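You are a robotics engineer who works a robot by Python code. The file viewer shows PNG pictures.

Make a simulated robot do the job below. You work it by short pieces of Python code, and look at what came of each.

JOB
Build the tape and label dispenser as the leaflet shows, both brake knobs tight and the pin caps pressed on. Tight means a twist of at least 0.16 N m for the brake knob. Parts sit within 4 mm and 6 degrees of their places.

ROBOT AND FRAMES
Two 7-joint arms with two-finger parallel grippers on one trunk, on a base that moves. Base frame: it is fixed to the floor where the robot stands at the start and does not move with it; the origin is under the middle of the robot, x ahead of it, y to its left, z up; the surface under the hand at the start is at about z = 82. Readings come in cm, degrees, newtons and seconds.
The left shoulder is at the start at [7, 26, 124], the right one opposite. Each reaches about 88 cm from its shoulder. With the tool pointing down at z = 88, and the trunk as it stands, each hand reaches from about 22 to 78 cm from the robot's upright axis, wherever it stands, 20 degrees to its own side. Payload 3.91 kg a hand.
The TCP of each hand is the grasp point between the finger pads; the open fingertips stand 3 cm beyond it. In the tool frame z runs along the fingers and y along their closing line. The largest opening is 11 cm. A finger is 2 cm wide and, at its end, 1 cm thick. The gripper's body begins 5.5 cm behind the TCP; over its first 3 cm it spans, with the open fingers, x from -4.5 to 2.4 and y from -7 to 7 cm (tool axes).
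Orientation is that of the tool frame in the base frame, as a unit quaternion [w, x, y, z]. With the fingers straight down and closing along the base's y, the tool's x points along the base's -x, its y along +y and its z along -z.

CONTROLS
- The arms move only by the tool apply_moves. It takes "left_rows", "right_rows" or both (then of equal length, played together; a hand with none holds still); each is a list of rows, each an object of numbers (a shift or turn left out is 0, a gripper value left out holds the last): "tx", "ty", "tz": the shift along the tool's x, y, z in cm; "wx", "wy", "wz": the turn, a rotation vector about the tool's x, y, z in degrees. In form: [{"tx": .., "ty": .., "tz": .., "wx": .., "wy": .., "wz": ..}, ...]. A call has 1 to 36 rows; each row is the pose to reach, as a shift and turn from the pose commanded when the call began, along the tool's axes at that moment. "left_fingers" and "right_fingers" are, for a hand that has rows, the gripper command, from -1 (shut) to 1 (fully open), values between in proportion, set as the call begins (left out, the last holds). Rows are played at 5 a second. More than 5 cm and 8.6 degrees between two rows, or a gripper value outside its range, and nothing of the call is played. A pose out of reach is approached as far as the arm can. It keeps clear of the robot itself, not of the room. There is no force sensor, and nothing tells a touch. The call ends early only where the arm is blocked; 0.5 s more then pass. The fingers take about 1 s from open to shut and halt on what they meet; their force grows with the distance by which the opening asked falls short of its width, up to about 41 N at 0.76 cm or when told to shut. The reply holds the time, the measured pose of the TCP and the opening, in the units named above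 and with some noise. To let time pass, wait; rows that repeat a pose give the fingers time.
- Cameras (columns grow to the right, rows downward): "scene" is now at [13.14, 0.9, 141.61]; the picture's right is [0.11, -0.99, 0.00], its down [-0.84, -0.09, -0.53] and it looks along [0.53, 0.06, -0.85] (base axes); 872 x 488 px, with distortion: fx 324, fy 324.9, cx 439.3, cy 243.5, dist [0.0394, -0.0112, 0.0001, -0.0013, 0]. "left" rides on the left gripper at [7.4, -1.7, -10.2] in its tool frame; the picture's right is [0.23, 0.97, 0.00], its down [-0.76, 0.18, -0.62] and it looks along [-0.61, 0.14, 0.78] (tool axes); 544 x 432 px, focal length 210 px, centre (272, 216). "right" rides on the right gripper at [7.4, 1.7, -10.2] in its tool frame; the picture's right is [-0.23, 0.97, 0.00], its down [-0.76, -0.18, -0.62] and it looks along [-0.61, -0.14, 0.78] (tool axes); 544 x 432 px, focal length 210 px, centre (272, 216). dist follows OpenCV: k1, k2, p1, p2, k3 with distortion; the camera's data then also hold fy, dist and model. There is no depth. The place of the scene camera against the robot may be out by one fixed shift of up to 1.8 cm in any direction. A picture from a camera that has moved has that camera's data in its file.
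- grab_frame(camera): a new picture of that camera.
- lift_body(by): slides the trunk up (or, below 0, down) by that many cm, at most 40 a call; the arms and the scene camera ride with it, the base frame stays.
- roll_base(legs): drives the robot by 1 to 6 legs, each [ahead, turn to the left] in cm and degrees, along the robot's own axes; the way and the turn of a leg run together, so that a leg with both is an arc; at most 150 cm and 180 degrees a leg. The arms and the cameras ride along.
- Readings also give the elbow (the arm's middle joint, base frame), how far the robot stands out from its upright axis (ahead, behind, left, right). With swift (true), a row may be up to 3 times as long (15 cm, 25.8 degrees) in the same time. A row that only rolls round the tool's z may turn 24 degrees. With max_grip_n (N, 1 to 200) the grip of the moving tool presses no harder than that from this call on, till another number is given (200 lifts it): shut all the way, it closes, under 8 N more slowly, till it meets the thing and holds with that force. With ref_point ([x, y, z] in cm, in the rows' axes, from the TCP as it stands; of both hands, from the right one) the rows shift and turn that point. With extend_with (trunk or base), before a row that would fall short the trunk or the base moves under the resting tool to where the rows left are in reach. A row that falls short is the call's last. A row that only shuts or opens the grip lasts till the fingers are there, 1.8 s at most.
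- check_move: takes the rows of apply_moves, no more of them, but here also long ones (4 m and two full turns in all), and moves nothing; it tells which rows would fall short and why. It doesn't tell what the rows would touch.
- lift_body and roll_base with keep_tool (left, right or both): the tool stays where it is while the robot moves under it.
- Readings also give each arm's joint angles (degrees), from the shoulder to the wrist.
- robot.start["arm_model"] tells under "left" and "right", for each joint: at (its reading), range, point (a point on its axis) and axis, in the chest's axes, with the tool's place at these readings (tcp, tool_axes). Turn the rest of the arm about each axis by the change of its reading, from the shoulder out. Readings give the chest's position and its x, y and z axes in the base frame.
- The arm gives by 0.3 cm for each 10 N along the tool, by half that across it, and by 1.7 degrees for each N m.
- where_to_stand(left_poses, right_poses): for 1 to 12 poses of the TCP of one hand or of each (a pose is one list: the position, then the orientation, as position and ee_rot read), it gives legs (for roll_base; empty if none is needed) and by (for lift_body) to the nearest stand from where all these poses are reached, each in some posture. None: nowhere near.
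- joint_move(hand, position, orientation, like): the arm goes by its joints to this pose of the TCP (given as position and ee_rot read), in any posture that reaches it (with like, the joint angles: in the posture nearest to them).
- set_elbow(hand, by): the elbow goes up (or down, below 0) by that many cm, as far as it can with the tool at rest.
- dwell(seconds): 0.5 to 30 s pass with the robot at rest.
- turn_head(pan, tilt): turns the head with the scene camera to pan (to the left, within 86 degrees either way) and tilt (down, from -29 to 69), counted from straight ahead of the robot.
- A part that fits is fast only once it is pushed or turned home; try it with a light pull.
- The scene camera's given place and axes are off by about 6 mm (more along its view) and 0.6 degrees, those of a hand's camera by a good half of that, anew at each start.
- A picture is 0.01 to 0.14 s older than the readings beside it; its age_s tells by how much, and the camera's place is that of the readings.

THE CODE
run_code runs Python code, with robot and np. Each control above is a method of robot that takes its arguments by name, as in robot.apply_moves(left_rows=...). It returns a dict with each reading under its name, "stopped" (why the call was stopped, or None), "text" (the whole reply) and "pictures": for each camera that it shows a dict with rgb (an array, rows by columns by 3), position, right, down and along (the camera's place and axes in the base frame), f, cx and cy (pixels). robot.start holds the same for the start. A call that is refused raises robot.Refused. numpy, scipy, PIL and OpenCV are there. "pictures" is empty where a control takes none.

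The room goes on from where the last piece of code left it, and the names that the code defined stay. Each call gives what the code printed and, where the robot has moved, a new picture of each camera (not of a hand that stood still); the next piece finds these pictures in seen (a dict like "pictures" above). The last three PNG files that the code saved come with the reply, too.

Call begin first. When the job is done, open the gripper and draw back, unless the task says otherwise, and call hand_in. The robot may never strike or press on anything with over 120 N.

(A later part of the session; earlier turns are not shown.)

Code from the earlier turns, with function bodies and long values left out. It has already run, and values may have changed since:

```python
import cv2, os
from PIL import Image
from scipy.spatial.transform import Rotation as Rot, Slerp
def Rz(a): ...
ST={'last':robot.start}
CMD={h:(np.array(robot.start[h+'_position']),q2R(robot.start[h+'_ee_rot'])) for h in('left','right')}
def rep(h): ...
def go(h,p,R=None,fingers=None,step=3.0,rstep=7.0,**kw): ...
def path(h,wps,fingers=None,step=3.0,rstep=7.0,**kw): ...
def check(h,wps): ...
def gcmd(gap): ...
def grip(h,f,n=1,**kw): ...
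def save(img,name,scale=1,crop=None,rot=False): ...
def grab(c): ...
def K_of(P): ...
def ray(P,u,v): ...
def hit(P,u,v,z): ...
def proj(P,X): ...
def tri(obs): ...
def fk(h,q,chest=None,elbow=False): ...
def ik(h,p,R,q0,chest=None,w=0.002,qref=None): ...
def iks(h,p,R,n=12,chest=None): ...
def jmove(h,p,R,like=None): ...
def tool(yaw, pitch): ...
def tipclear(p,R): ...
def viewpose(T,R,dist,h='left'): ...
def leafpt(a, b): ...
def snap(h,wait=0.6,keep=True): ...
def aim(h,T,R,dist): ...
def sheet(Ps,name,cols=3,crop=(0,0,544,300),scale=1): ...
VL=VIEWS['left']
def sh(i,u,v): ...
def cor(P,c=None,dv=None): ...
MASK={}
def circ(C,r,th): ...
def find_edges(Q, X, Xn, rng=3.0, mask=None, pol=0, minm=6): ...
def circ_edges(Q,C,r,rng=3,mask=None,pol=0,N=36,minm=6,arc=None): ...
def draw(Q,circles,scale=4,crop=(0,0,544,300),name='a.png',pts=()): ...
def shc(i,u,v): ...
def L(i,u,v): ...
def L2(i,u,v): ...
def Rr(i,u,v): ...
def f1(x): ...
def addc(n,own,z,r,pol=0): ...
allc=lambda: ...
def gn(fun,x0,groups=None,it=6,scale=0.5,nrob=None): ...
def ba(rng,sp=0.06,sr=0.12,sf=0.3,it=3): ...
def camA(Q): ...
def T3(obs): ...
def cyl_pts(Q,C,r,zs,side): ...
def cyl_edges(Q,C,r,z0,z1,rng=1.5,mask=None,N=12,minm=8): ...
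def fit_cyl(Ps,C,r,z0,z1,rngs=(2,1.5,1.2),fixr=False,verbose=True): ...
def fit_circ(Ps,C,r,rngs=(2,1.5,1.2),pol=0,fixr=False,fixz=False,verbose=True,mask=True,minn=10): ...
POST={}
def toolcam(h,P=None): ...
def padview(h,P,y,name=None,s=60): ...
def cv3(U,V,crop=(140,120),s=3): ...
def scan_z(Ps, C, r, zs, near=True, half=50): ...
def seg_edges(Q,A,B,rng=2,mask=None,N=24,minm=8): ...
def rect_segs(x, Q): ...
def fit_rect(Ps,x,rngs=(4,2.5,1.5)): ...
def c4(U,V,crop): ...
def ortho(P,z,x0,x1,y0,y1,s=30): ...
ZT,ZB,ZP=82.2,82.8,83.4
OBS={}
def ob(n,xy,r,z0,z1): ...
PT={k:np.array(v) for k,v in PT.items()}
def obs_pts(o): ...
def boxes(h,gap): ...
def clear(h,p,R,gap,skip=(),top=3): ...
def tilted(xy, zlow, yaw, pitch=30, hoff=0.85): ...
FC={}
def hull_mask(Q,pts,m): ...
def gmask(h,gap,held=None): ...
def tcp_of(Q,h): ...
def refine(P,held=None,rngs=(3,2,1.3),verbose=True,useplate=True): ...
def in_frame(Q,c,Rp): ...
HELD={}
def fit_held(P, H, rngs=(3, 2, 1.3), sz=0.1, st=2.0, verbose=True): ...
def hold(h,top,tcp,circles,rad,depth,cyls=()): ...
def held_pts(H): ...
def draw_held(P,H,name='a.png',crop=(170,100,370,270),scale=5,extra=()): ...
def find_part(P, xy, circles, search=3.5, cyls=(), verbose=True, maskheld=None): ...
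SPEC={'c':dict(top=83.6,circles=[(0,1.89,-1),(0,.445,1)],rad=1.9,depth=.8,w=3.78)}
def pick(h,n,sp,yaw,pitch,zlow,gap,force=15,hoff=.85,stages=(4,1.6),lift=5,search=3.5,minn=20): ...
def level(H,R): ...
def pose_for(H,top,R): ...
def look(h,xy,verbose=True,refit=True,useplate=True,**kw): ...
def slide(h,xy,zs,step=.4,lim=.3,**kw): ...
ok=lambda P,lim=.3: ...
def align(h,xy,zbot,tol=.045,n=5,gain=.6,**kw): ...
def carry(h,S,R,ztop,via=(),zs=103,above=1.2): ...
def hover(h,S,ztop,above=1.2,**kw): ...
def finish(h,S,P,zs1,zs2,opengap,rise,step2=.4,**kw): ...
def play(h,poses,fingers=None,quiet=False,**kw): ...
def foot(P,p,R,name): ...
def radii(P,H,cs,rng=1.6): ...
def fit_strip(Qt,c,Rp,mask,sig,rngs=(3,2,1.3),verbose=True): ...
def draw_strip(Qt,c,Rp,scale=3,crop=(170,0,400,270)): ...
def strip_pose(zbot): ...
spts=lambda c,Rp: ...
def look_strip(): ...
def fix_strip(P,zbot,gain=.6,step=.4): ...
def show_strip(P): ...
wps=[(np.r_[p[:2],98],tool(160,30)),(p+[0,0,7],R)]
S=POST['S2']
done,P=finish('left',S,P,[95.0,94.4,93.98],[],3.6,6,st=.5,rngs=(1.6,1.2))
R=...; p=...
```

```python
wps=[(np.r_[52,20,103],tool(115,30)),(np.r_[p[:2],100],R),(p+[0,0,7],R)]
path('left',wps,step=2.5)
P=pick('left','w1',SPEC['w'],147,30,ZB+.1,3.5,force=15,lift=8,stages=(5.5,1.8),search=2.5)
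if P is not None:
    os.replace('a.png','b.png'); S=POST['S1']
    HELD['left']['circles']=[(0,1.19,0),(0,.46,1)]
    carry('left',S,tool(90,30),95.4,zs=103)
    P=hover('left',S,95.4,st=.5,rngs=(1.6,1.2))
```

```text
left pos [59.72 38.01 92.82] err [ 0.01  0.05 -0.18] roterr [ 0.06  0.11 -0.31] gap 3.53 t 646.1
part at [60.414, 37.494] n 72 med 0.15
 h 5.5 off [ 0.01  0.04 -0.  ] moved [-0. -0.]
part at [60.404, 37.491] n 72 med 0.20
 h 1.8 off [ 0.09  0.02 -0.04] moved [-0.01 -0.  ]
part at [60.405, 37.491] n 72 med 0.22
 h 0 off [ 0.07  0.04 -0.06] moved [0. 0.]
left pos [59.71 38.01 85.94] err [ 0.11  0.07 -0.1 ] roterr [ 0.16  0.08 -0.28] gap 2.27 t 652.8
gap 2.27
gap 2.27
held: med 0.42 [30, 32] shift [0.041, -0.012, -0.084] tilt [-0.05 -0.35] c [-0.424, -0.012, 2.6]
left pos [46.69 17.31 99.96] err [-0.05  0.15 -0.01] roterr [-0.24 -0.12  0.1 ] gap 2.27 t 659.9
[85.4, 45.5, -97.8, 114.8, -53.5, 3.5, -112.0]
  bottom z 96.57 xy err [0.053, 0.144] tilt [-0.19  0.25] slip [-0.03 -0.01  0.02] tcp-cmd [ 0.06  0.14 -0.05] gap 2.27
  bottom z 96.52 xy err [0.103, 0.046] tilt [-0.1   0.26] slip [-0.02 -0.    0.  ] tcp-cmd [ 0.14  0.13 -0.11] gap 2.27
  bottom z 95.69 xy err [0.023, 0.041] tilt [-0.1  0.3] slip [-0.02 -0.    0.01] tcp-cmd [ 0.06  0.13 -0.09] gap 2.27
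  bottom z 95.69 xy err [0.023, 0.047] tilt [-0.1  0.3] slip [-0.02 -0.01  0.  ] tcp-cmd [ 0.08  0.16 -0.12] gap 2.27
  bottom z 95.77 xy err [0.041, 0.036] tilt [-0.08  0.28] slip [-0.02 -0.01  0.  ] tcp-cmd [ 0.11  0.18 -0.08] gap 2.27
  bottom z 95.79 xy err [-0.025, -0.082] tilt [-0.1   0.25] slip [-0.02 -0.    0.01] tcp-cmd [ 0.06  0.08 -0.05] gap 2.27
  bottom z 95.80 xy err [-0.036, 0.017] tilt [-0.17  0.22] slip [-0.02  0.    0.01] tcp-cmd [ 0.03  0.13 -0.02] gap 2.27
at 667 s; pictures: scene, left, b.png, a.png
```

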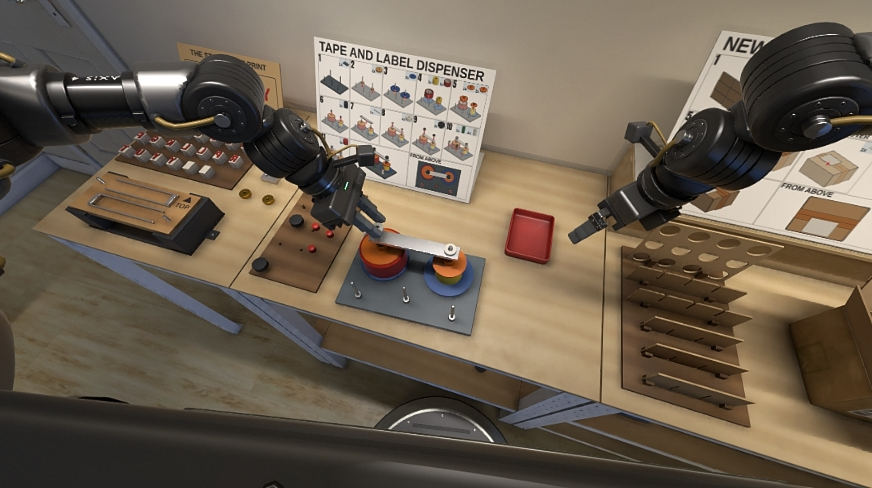

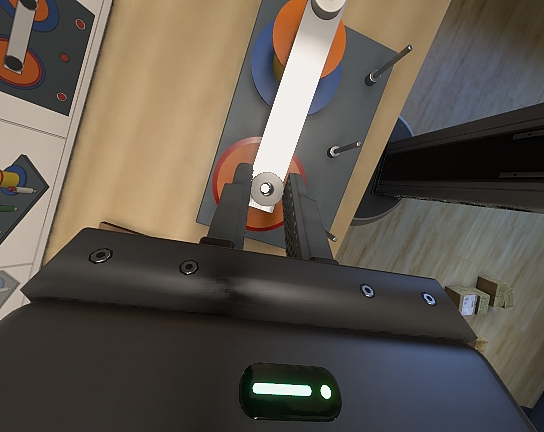

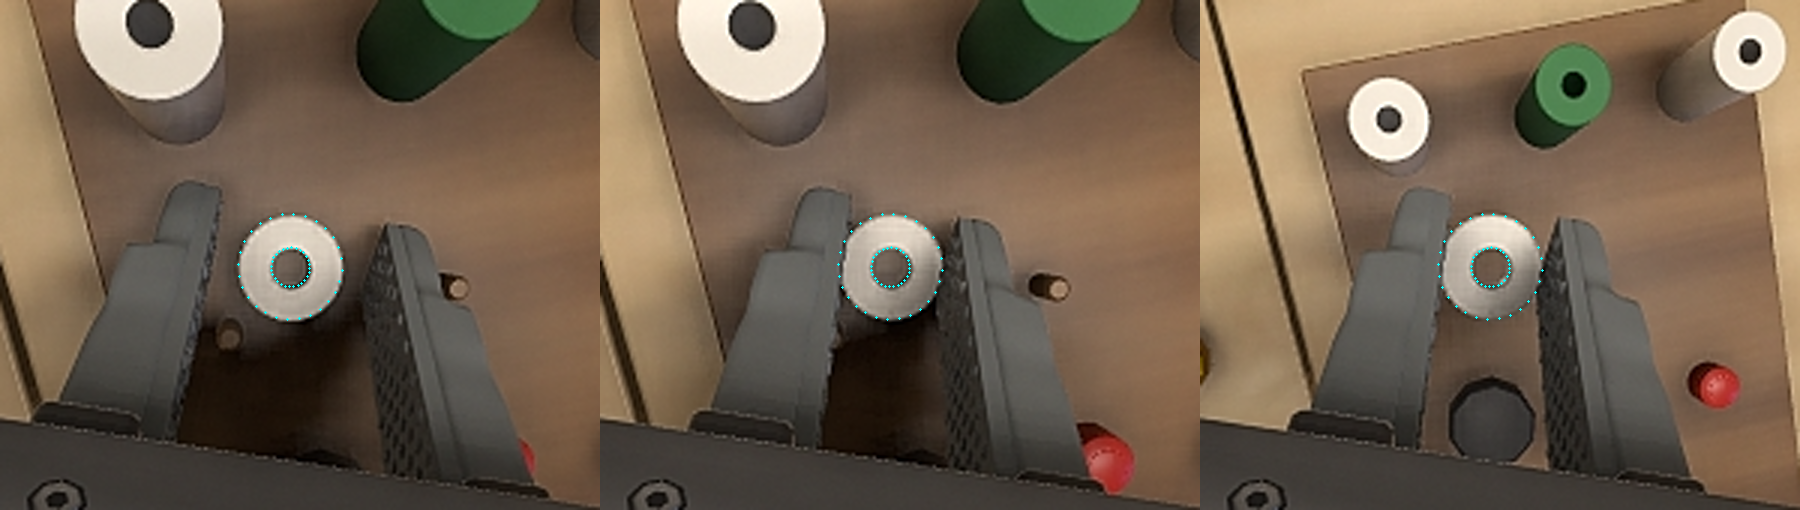

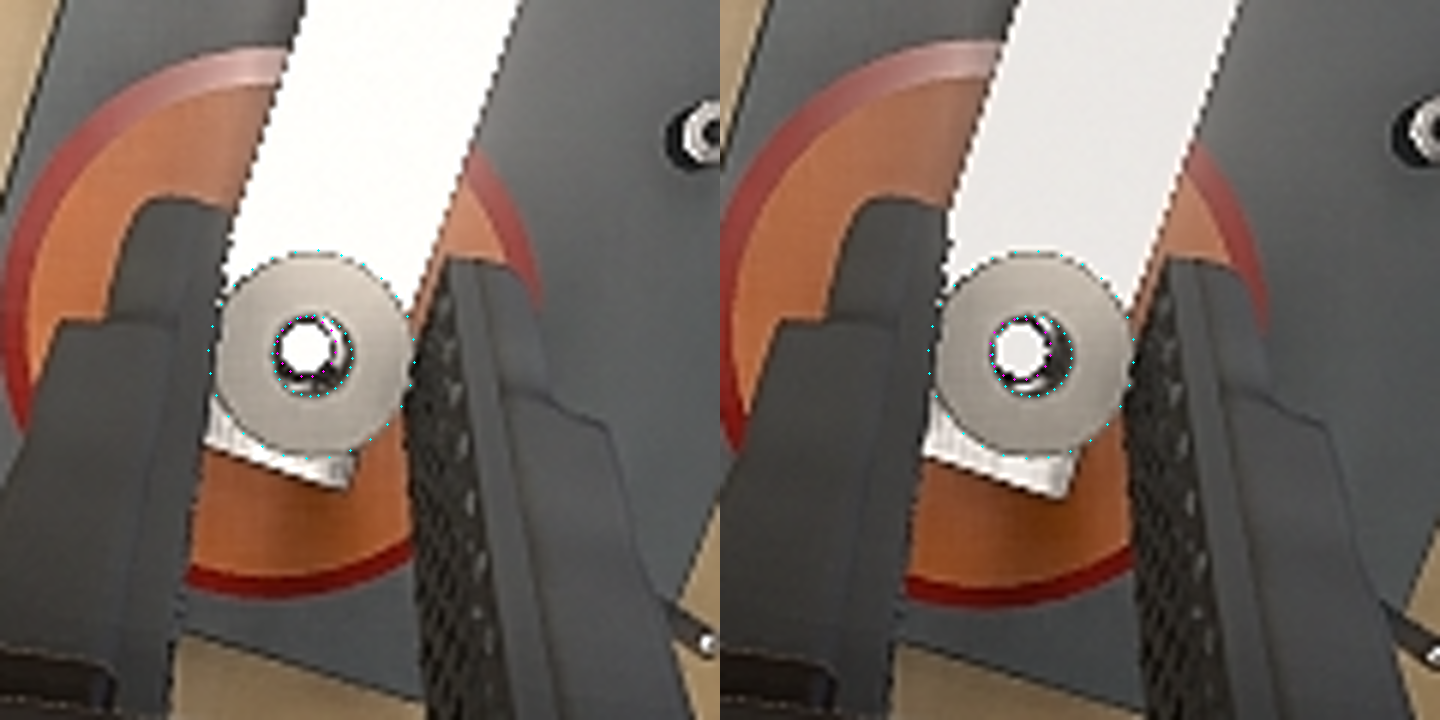

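```python
done,P=finish('left',S,P,[95.0,94.4,93.98],[],3.6,6,st=.5,rngs=(1.6,1.2))
assert done
ob('w1',S,1.2,93.86,94.8); FC.pop('w1',None)
path('left',[(np.array([48,25,101.]),tool(85,55))],fingers=1,step=2.5)
Pa=snap('left',keep=False); refine(Pa)
path('left',[(np.array([45,25,101.]),tool(120,55))],step=2.5)
Pb=snap('left',keep=False); refine(Pb)
for n in('S1','S2'): fit_circ([Pa,Pb],(*POST[n][:2],94.75),1.2,rngs=(2,1.5),fixr=True); print(scan_z([Pa,Pb],POST[n],1.2,np.arange(93.4,95.2,.04)))
Image.fromarray(np.hstack([cv2.resize(PP['rgb'][40:230,170:350],None,fx=5,fy=5,interpolation=cv2.INTER_CUBIC) for PP in(Pa,Pb)])).save('b.png')
```

```text
bottom z 95.00 xy err [0.045, 0.039] tilt [-0.09  0.31] slip [-0.02 -0.01  0.01] tcp-cmd [ 0.1   0.17 -0.01] gap 2.27
  bottom z 94.37 xy err [0.014, 0.006] tilt [-0.09  0.26] slip [-0.02 -0.01  0.02] tcp-cmd [ 0.1   0.16 -0.04] gap 2.27
  bottom z 93.99 xy err [0.018, -0.016] tilt [-0.06  0.18] slip [-0.02 -0.01  0.01] tcp-cmd [ 0.12  0.14 -0.  ] gap 2.27
left pos [46.67 17.09 97.35] err [0.02 0.08 0.  ] roterr [ 0.27 -0.12  0.1 ] gap 3.57 t 672.6
left pos [ 46.62  17.14 103.41] err [-0.03  0.13  0.06] roterr [ 0.25 -0.1   0.18] gap 3.57 t 673.9
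refine med 0.14 {'b2': 17, 'oS': 19, 'oL': 11, 'P2': 30, 'P3': 32, 'pl0': 24, 'pl1': 16, 'pl2': 20, 'pl3': 20} tcp-cmd [0.056, 0.128, -0.003] rot [ 0.27 -0.07  0.12] dv [ 0.06 -0.01 -0.09  0.01  0.1  -0.02]
left pos [ 48.02  25.25 101.01] err [0.02 0.25 0.01] roterr [-0.21 -0.19 -0.29] gap 10.99 t 675.8
refine med 0.11 {'b2': 18, 'oS': 19, 'oL': 25, 'P1': 23, 'P2': 32, 'P3': 32, 'pl0': 30, 'pl1': 8, 'pl2': 28, 'pl3': 11} tcp-cmd [0.053, 0.201, -0.109] rot [-0.07 -0.17 -0.16] dv [ 0.07 -0.07 -0.1   0.08  0.07 -0.05]
left pos [ 44.96  25.15 100.92] err [-0.04  0.15 -0.08] roterr [-0.08  0.15  0.31] gap 10.99 t 677.8
refine med 0.10 {'wr1': 38, 'wr2': 48, 'g': 36, 'b2': 16, 'oS': 17, 'oL': 26, 'P1': 14, 'P3': 32, 'pl0': 22, 'pl1': 12, 'pl2': 13, 'pl3': 12} tcp-cmd [0.017, 0.161, -0.012] rot [0.   0.08 0.05] dv [ 0.09 -0.08 -0.03  0.07  0.   -0.04]
[46.741, 16.269, 94.632, 1.2] views 2 n 72 med 0.12
(2, [(93.88, 42.9), (94.6, 48.7)])
[44.759, 1.954, 94.577, 1.2] views 2 n 70 med 0.07
(2, [(93.8, 30.3), (94.6, 60.1)])
at 678 s; pictures: scene, left, a.png, b.png
```

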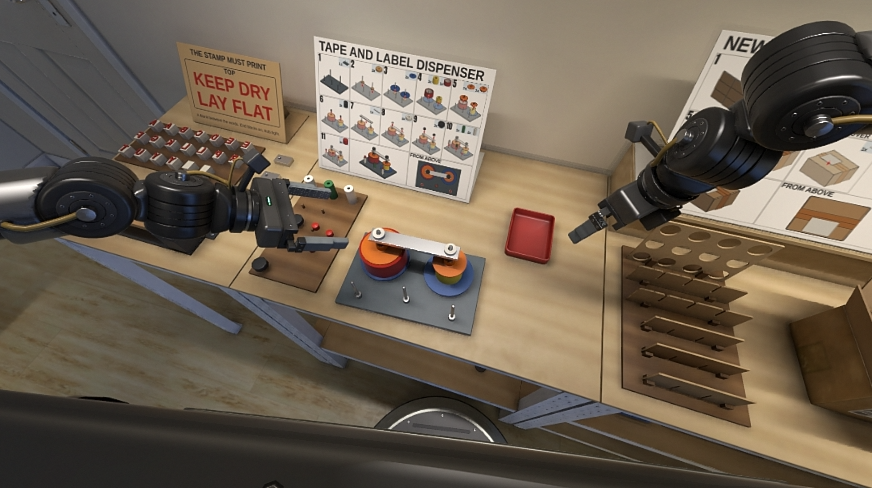

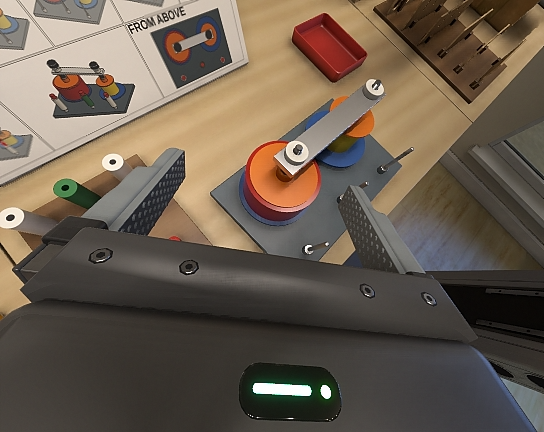

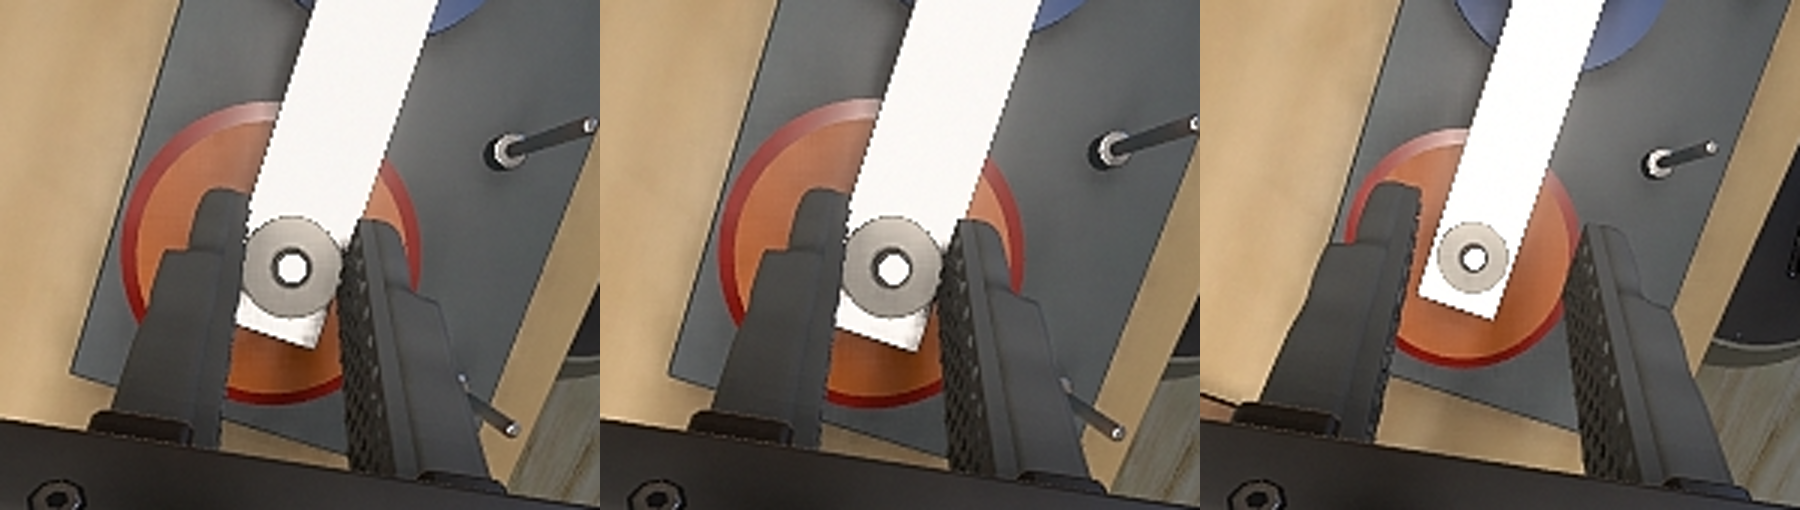

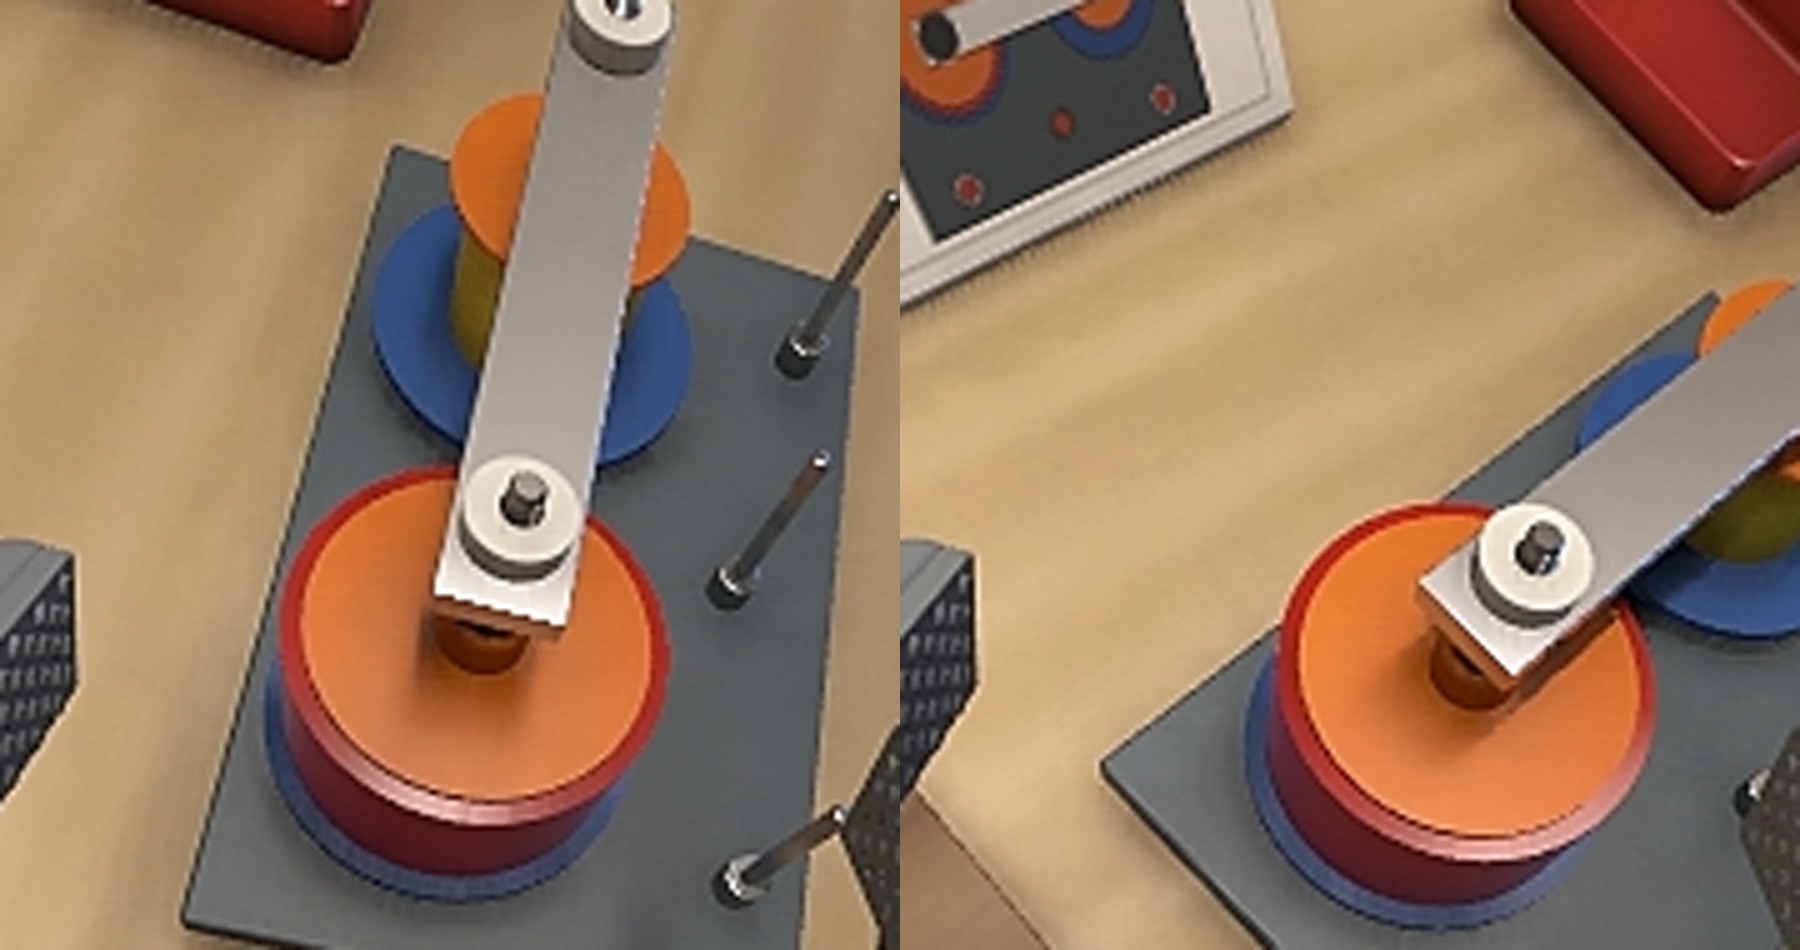

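```python
ob('w1',POST['S1'],1.2,93.86,94.62); ob('w2',POST['S2'],1.2,93.86,94.62)
wps=[(np.array([46,36,102.]),tool(130,50)),(np.array([44,40,92.]),tool(160,62))]
check('left',wps); print(clear('left',*wps[-1],11))
for w in wps: print(ik('left',*w,ST['last']['left_joint angles']))
```

```text
every row is in reach
[(6.32, 'k2', 'tip'), (6.4, 'r3', 'tip'), (6.9, 'peg2', 'tip')]
(array([  33.83,   81.47,  -50.89,  120.68,  -31.3 ,    1.64, -110.68]), np.float64(3.848335330547578e-05))
(array([   9.38,   77.23,  -64.4 ,  118.1 ,   23.88,  -16.51, -120.87]), np.float64(4.737959045185315e-05))
at 678 s; pictures: scene
```

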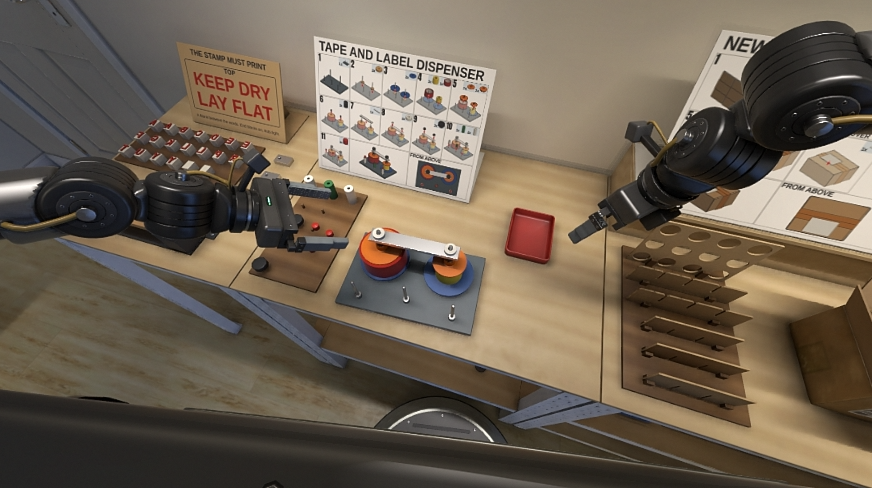

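```python
from scipy.spatial import ConvexHull
def prism(n,rings,ang=0):
    th=np.radians(ang)+np.arange(n)*2*np.pi/n; return np.vstack([circ((0,0,z),r,th) for z,r in rings])
def hull_edges(Q,V,rng,mask,per=4,minm=8,pol=0):
    uv=proj(Q,V); hv=ConvexHull(uv).vertices; I=[];J=[];S=[];N=[]; c=uv[hv].mean(0)
    for a,b in zip(hv,np.roll(hv,-1)):
        d=uv[b]-uv[a]; Ln=np.linalg.norm(d)
        if Ln<.8: continue
        n=np.array([d[1],-d[0]])/Ln; n*=np.sign((uv[a]-c)@n); k=max(1,int(Ln/2))
        for s in (np.arange(k)+.5)/k*(.8 if Ln>5 else 1)+(.1 if Ln>5 else 0): I.append(a);J.append(b);S.append(s);N.append(n)
    I,J,S,N=map(np.array,(I,J,S,N)); X=V[I]+(V[J]-V[I])*S[:,None]
    e=find_edges(Q,X,lambda uv:N,rng,mask,pol,minm); k=e[:,0].astype(int)
    return I[k],J[k],S[k][:,None],e[:,1:5]
def fit_shape(Qs,masks,fn,x0,sig,rngs=(3,2,1.3),verbose=True,pol=0,minm=8):
    x0=np.array(x0,float); x=x0.copy()
    for rng in rngs:
        V=fn(x); Es=[]
        for Q,m in zip(Qs,masks):
            if ((V-Q['position'])@Q['along']).min()<3: continue
            e=hull_edges(Q,V,rng,m,pol=pol,minm=minm)
            if len(e[0])>=8: Es.append((Q,*e))
        if not Es: return x,9,0
        n=sum(len(e[1]) for e in Es)
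        def f(x):
            V=fn(x); return np.r_[np.concatenate([((proj(Q,V[I]+(V[J]-V[I])*S)-E[:,:2])*E[:,2:4]).sum(1) for Q,I,J,S,E in Es]),(x-x0)/np.array(sig)*.7]
        x,res,_=gn(f,x,it=3,scale=max(.3,rng/4),nrob=n)
    med=np.median(np.abs(res[:n]))
    if verbose: print(x.round(3).tolist(),'views',len(Es),'n',n,'med %.2f'%med)
    return x,med,n
Qs=[cor(P) for P in VL]; ms=[MASK['left']]*len(VL); KN={}
fnk=lambda x:prism(10,[(x[4],x[3]-.12),(x[4]-.12,x[3]),(x[5],x[3])],x[2])+[x[0],x[1],0]
for n in('k1','k2'):
    best=min((fit_shape(Qs,ms,fnk,[*PT[n],a,1.6,84.8,83.6],[1,1,50,.3,.5,.5],verbose=False) for a in(0,12,24)),key=lambda t:t[1]); print(n,best[0].round(3).tolist(),best[1:]); KN[n]=best[0]
fnr=lambda x:prism(24,[(x[3],x[2]-.3),(x[3]-.2,x[2]),(82.8,x[2])])+[x[0],x[1],0]
for n in('r1','r2','r3'): print(n,end=' '); x,_,_=fit_shape(Qs,ms,fnr,[*PT[n],.78,84.1],[1,1,.3,.5])
ims=[]
for i in(7,11,21,0,8,9):
    Q=Qs[i]
    for n in('k1','k2'):
        u,v=proj(Q,np.r_[PT[n],84])[0].astype(int)
        if 30<u<510 and 28<v<400: ims.append(draw(Q,[],5,(u-28,v-28,u+28,v+28),None,pts=fnk(KN[n])[10:]))
Image.fromarray(np.vstack([np.hstack(ims[:5]),np.hstack(ims[5:10])])).save('a.png')
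```

```text
k1 [54.722, 39.144, 11.354, 1.593, 84.814, 83.633] (np.float64(0.10715030583578289), 727)
k2 [42.495, 42.947, 21.155, 1.587, 84.785, 83.62] (np.float64(0.10707231753568576), 565)
r1 [54.002, 34.524, 0.783, 84.205] views 19 n 491 med 0.11
r2 [52.392, 30.715, 0.783, 84.215] views 21 n 530 med 0.10
r3 [47.984, 33.529, 0.777, 84.219] views 22 n 543 med 0.10
at 678 s; pictures: a.png
```

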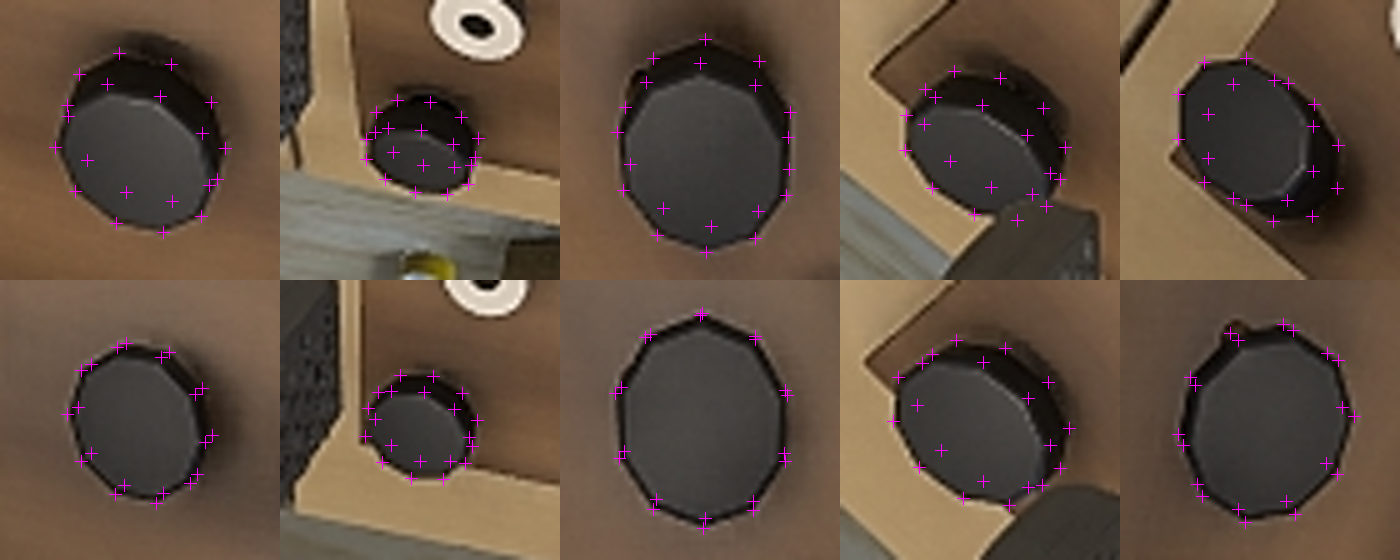

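```python
KV=lambda ang:prism(10,[(0,1.47),(-.12,1.59),(-1.18,1.59)],ang)
def pick_knob(h,n,yaw,force=15,gap=4.6,stages=(4,1.8,0)):
    x=KN[n][:3].copy(); off=np.zeros(3); R=tool(yaw,0); ims=[]
    for i,hh in enumerate(stages):
        p=np.r_[x[:2],83.66+3]
        c=clear(h,p,R,gap,skip=[n],top=2); assert c[0][0]>.15,c
        go(h,p+[0,0,hh]-off,R,fingers=gcmd(gap) if i==0 else None,step=(2.5 if i==0 else 1 if hh else .5),quiet=True)
        P=snap(h,keep=False); tcp=refine(P,verbose=False); off=tcp[0]-P['cmd'][0]
        fn=lambda x:KV(x[2])+[x[0],x[1],84.8]
        x2,med,nn=fit_shape([cor(P)],[gmask(h,P['gap'])],fn,x,[1,1,20],rngs=(5,3,2,1.3)); print('  off',off)
        ims.append(draw(cor(P),[],3,(170,80,370,250),None,pts=fn(x2)[10:]))
        if med>.3 or nn<15 or np.linalg.norm((x2-x)[:2])>.3 or abs(x2[2]-x[2])>5 or abs(off[2])>.3:
            KN[n][:3]=x2; print('stop'); Image.fromarray(np.hstack(ims)).save('a.png'); return None
        x=x2
    grip(h,-1,n=2,max_grip_n=force); OBS.pop(n)
    p,Rt=tcp; c=Rt.T@(np.r_[x[:2],84.8]-p); c[1]=0
    HELD[h]=dict(c=c,R=Rt.T@Rz(x[2]),rad=1.62,depth=2.0,circles=[],V=KV(0))
    p0=CMD[h][0]; go(h,p0+[0,0,.6],step=.3,quiet=True); go(h,p0+[0,0,6],step=1.5,quiet=True)
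    P=snap(h,keep=False); HELD[h]=fit_heldV(P,HELD[h]); print('gap',P['gap'],HELD[h]['c'],Rot.from_matrix(HELD[h]['R']).as_euler('xyz',degrees=True))
    ims=[ims[-1],draw_V(P,HELD[h])]; Image.fromarray(np.hstack(ims)).save('a.png'); return P
def fit_heldV(P,H,sig=(.3,.3,.05,.3,.3,10),verbose=True,rngs=(2.5,1.8,1.3)):
    h=P['hand']
    def pose(x): return H['c']+H['R']@x[:3], H['R']@Rot.from_rotvec(x[3:],degrees=True).as_matrix()
    def fn(x): c,Rp=pose(x); return H['V']@Rp.T+c
    m=cv2.erode(gmask(h,P['gap']),np.ones((5,5),np.uint8))
    x,med,n=fit_shape([toolcam(h,P)],[m],fn,np.zeros(6),sig,rngs,verbose,minm=6); c,Rp=pose(x); return dict(H,c=c,R=Rp,med=med,dx=x)
def draw_V(P,H,scale=3,crop=(170,80,370,250),sel=slice(10,None)):
    return draw(toolcam(P['hand'],P),[],scale,crop,None,pts=(H['V']@H['R'].T+H['c'])[sel])
R=tool(165.15,0); p=np.r_[KN['k2'][:2],86.66]
wps=[(np.array([46,36,103.]),tool(140,25)),(p+[0,0,8],R)]; check('left',wps+[(p,R)])
r=path('left',wps,fingers=gcmd(4.6),step=2.5); print(r['left_joint angles'])
P=pick_knob('left','k2',165.15)
```

```text
every row is in reach
left pos [42.5  43.03 94.61] err [ 0.01  0.08 -0.05] roterr [ 0.13  0.1  -0.1 ] gap 7.03 t 681.3
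[85.1, 63.6, -102.5, 111.3, -75.1, -8.1, -58.1]
[42.49, 42.949, 21.001] views 1 n 51 med 0.20
  off [0.01 0.01 0.01]
[42.477, 42.91, 20.98] views 1 n 64 med 0.27
  off [-0.01 -0.   -0.06]
[42.485, 42.957, 22.175] views 1 n 64 med 0.13
  off [ 0.03  0.06 -0.03]
left pos [42.48 42.98 86.77] err [-0.01  0.07  0.05] roterr [-0.01 -0.11 -0.1 ] gap 3.08 t 688.5
[-0.066, 0.035, -0.034, -0.006, -0.025, -1.716] views 1 n 48 med 0.12
gap 3.08 [-0.1   0.01  1.92] [179.99   0.02 -35.36]
at 691 s; pictures: scene, left, a.png
```

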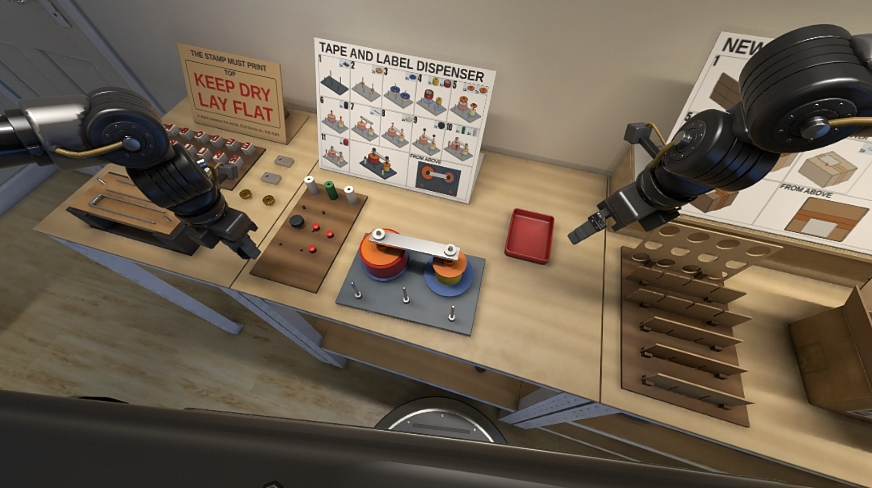

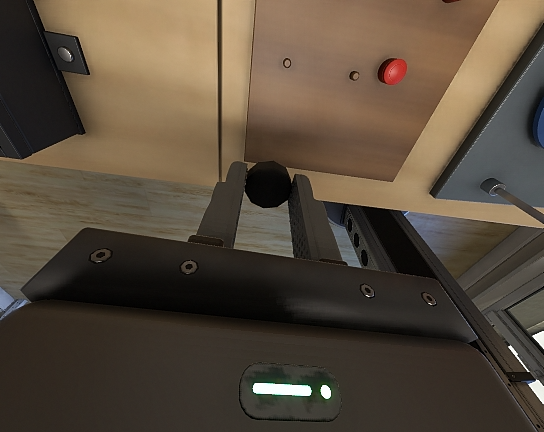

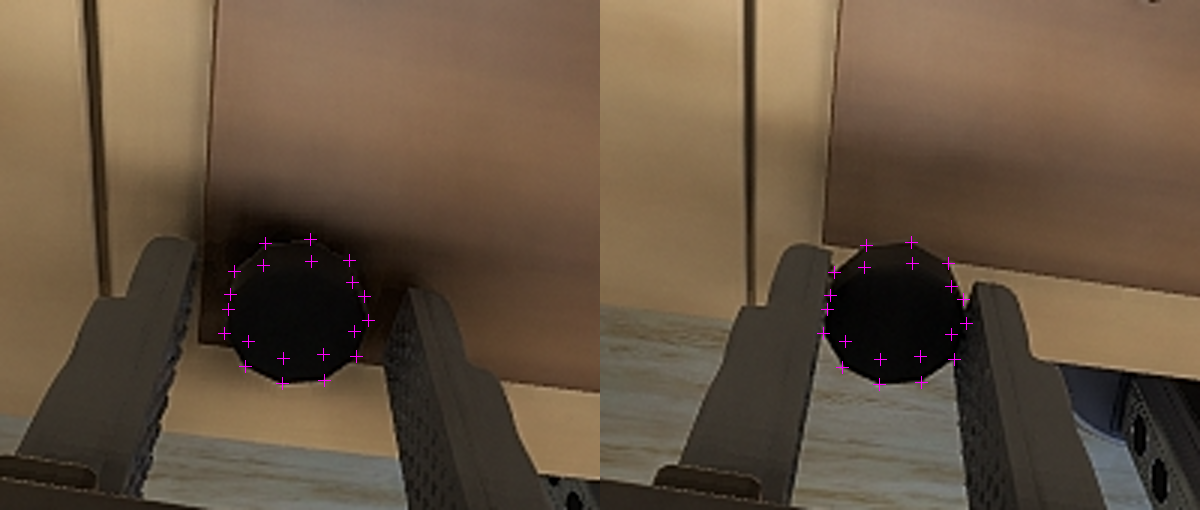

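```python
S=POST['S2']
wps=[(np.array([46,-17,101.]),tool(245,45)),(np.array([43,-14,95.]),tool(262,72))]
check('right',wps); print(clear('right',*wps[-1],11))
q=ST['last']['right_joint angles']
for w in wps: q,e=ik('right',*w,q); print(q.round(0),round(e,2),fk('right',q,elbow=True)[2])
for n in('S1','S2'):
  for yaw in(330,180,40):
    q,e=ik('left',np.r_[POST[n][:2],99],tool(yaw,0),[100,5,-115,100,-60,10,yaw-180]); print(n,yaw,q.round(0),round(e,2))
```

```text
every row is in reach
[(11.24, 'P3', 'tip'), (11.51, 'oS', 'tip'), (11.88, 'strip0', 'tip')]
[  63.   56.  -77.  126.  -44.  -15. -100.] 0.0 [ 28.6  -55.6  119.91]
[  44.   55.  -79.  110.  -16.   17. -134.] 0.0 [ 24.2  -55.24 112.88]
S1 330 [ 101.   21. -118.  112.  -64.    1.  149.] 0.0
S1 180 [ 102.   21. -120.  113.  -62.    2.   -1.] 0.0
S1 40 [ 103.   20. -121.  113.  -61.    2. -141.] 0.0
S2 330 [ 100.    1. -113.  103.  -65.    4.  161.] 0.0
S2 180 [ 102.   -0. -116.  103.  -62.    6.   12.] 0.0
S2 40 [ 102.   -1. -118.  103.  -60.    6. -127.] 0.0
at 691 s; pictures: scene
```

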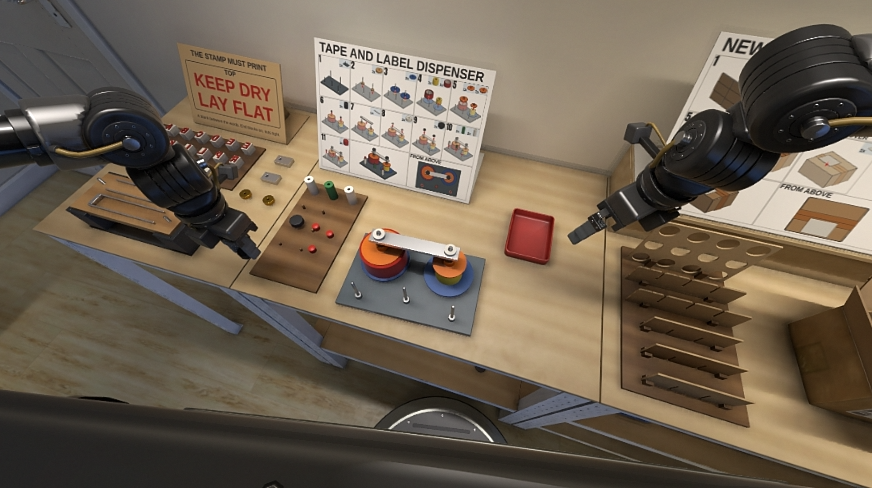

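```python
r=path('right',wps,step=2); print(r['right_joint angles'],r['right_elbow'])
def lookV(h,xy,verbose=True,**kw):
    P=snap(h,keep=False); H=fit_heldV(P,HELD[h],verbose=False,**kw); H0=HELD[h]
    p,R=refine(P,held_pts(H0),verbose=False); top=p+R@H0['c']; ax=R@H0['R'][:,2]; bot=top-ax*H0['depth']
    rot=Rot.from_matrix(R@P['cmd'][1].T).as_rotvec(degrees=True)
    if verbose: print('  bot z %.2f'%bot[2],'xy',(bot[:2]-xy[:2]).round(3).tolist(),'tilt',np.degrees(ax[:2]),'slip',H['dx'][[0,1,2,5]],'med %.2f'%H['med'],'tcp-cmd',p-P['cmd'][0],'yawlag %.2f'%rot[2],'gap',P['gap'])
    P.update(H=H,bot=bot,slip=H['dx'][:3],lag=rot[2]); return P
def alignV(h,xy,zbot,tol=.045,n=5,gain=.6,**kw):
    for i in range(n):
        P=lookV(h,xy,**kw); e=np.r_[xy[:2],zbot]-P['bot']
        if np.linalg.norm(e[:2])<tol and abs(e[2])<.15: break
        if i<n-1: go(h,CMD[h][0]+e*np.where(np.abs(e)>.15,1,gain),step=.6,quiet=True)
    return P
def side(X,half=(40,34),scale=7):
    Pr=dict(grab('right'),hand='right'); Q=cor(Pr); u,v=proj(Q,X)[0].astype(int)
    a=Pr['rgb'][max(0,v-half[1]):max(0,v-half[1])+2*half[1],u-half[0]:u+half[0]]
    a=(255*(a/255.)**.75).astype(np.uint8)
    return cv2.resize(a,None,fx=scale,fy=scale,interpolation=cv2.INTER_CUBIC)
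go('left',[46,32,104],tool(185,0),step=2.5)
carry('left',S,tool(320,0),95.4,via=[((47,16),tool(250,0))],zs=104,above=1.0)
P=alignV('left',S,96.4,n=2,tol=.08); go('left',CMD['left'][0]+[0,0,-.65],step=.35,quiet=True); P=alignV('left',S,95.75)
Image.fromarray(np.hstack([draw_V(P,P['H'],scale=2.8)[:476],side(S+[0,0,.7])])).save('a.png')
```

```text
right pos [ 42.85 -14.06  94.98] err [-0.15 -0.06 -0.02] roterr [ 0.06 -0.08 -0.17] gap 10.98 t 694.2
[64.4, 54.2, -111.5, 111.0, 4.4, 17.1, -128.2] [28.6, -55.03, 117.9]
left pos [ 45.99  32.04 103.87] err [-0.01  0.04 -0.13] roterr [ 0.23 -0.1  -0.19] gap 3.08 t 696.0
left pos [ 44.63   2.03 100.21] err [-0.08 -0.02 -0.11] roterr [ 0.01  0.02 -0.35] gap 3.08 t 701.4
[100.7, 1.3, -111.4, 104.0, -67.0, 5.4, 151.5]
  bot z 96.36 xy [0.034, 0.039] tilt [ 0.03 -0.05] slip [-0.01  0.01 -0.02  0.33] med 0.11 tcp-cmd [ 0.04  0.04 -0.04] yawlag -0.36 gap 3.08
  bot z 95.77 xy [0.084, 0.011] tilt [ 0.03 -0.02] slip [-0.01  0.01 -0.03  0.2 ] med 0.12 tcp-cmd [0.09 0.01 0.02] yawlag 0.13 gap 3.08
  bot z 95.71 xy [0.016, 0.05] tilt [-0.02 -0.02] slip [-0.01  0.   -0.03 -0.01] med 0.12 tcp-cmd [ 0.06  0.06 -0.03] yawlag 0.14 gap 3.08
  bot z 95.71 xy [0.012, 0.05] tilt [-0.02 -0.02] slip [-0.01  0.   -0.02  0.19] med 0.10 tcp-cmd [ 0.07  0.09 -0.05] yawlag 0.14 gap 3.08
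  bot z 95.71 xy [0.013, 0.05] tilt [-0.02 -0.02] slip [-0.01  0.   -0.02 -0.03] med 0.12 tcp-cmd [ 0.08  0.11 -0.08] yawlag 0.14 gap 3.08
  bot z 95.81 xy [0.046, -0.051] tilt [-0.03  0.06] slip [-0.01  0.01 -0.03  0.18] med 0.11 tcp-cmd [ 0.12  0.05 -0.  ] yawlag 0.12 gap 3.08
at 708 s; pictures: scene, right, left, a.png
```

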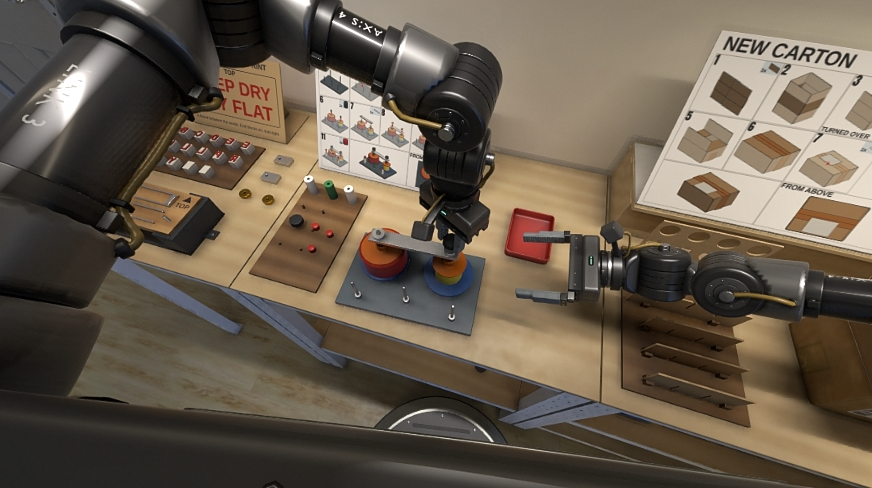

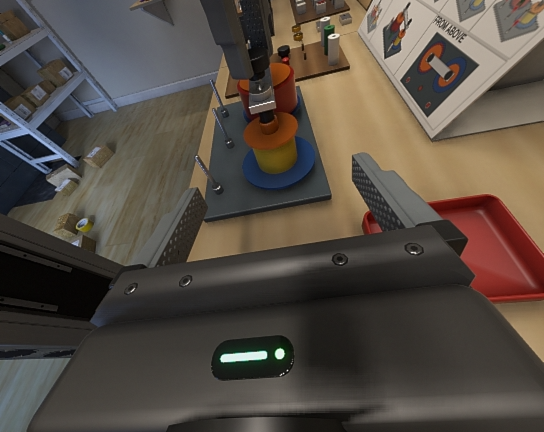

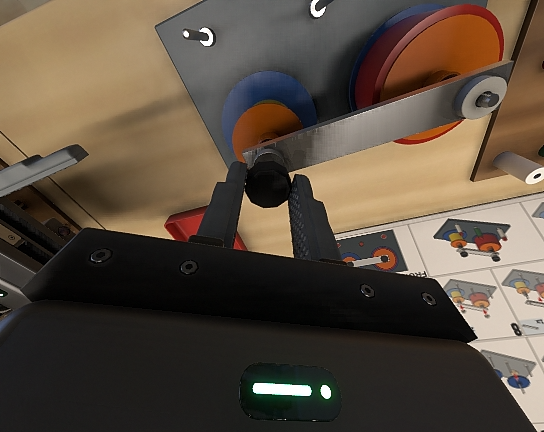

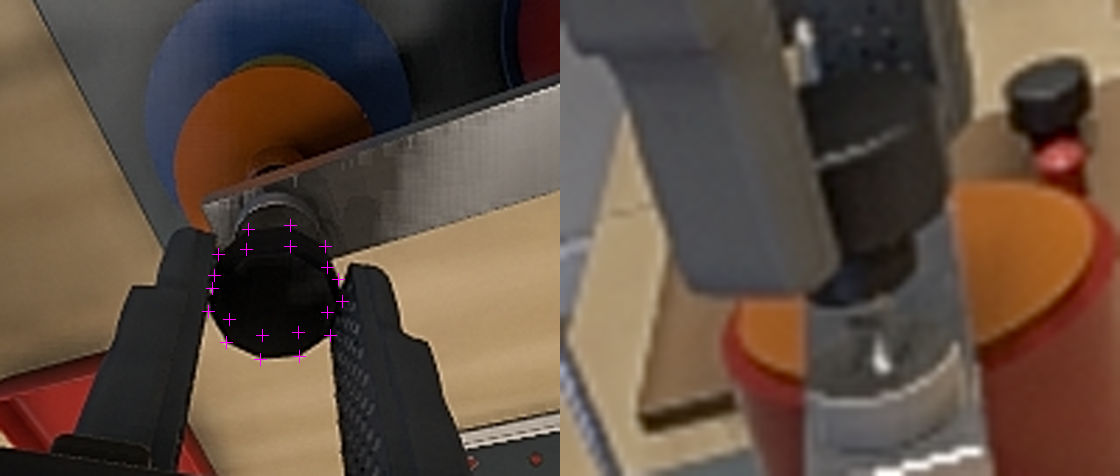

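```python
ims=[]
for k in range(6):
    e=np.clip((S[:2]-P['bot'][:2])*.5,-.04,.04)
    go('left',CMD['left'][0]+np.r_[e,-.2],step=.1,quiet=True); P=lookV('left',S); ims.append(side(S+[0,0,.5],scale=5))
    if (P['tcp'][0]-P['cmd'][0])[2]>.12 or abs(P['slip'][2])>.12: print('contact'); break
while len(ims)%3: ims.append(ims[0]*0)
Image.fromarray(np.vstack([np.hstack(ims[i:i+3]) for i in range(0,len(ims),3)])).save('a.png')
```

```text
bot z 95.51 xy [-0.003, -0.048] tilt [-0.02 -0.08] slip [-0.01  0.01 -0.03  0.57] med 0.10 tcp-cmd [ 0.09  0.02 -0.1 ] yawlag 0.15 gap 3.08
  bot z 95.40 xy [0.021, 0.016] tilt [-0.04  0.03] slip [-0.01  0.01 -0.03  0.1 ] med 0.15 tcp-cmd [ 0.11  0.07 -0.01] yawlag 0.14 gap 3.08
  bot z 95.27 xy [0.026, -0.026] tilt [ 0.04 -0.09] slip [ 0.01 -0.   -0.03  0.52] med 0.16 tcp-cmd [0.14 0.02 0.06] yawlag 0.15 gap 3.04
  bot z 95.26 xy [0.019, -0.036] tilt [-0.23  0.04] slip [ 0.01 -0.   -0.03  0.69] med 0.15 tcp-cmd [0.12 0.01 0.25] yawlag 0.15 gap 3.04
contact
at 714 s; pictures: scene, left, a.png
```

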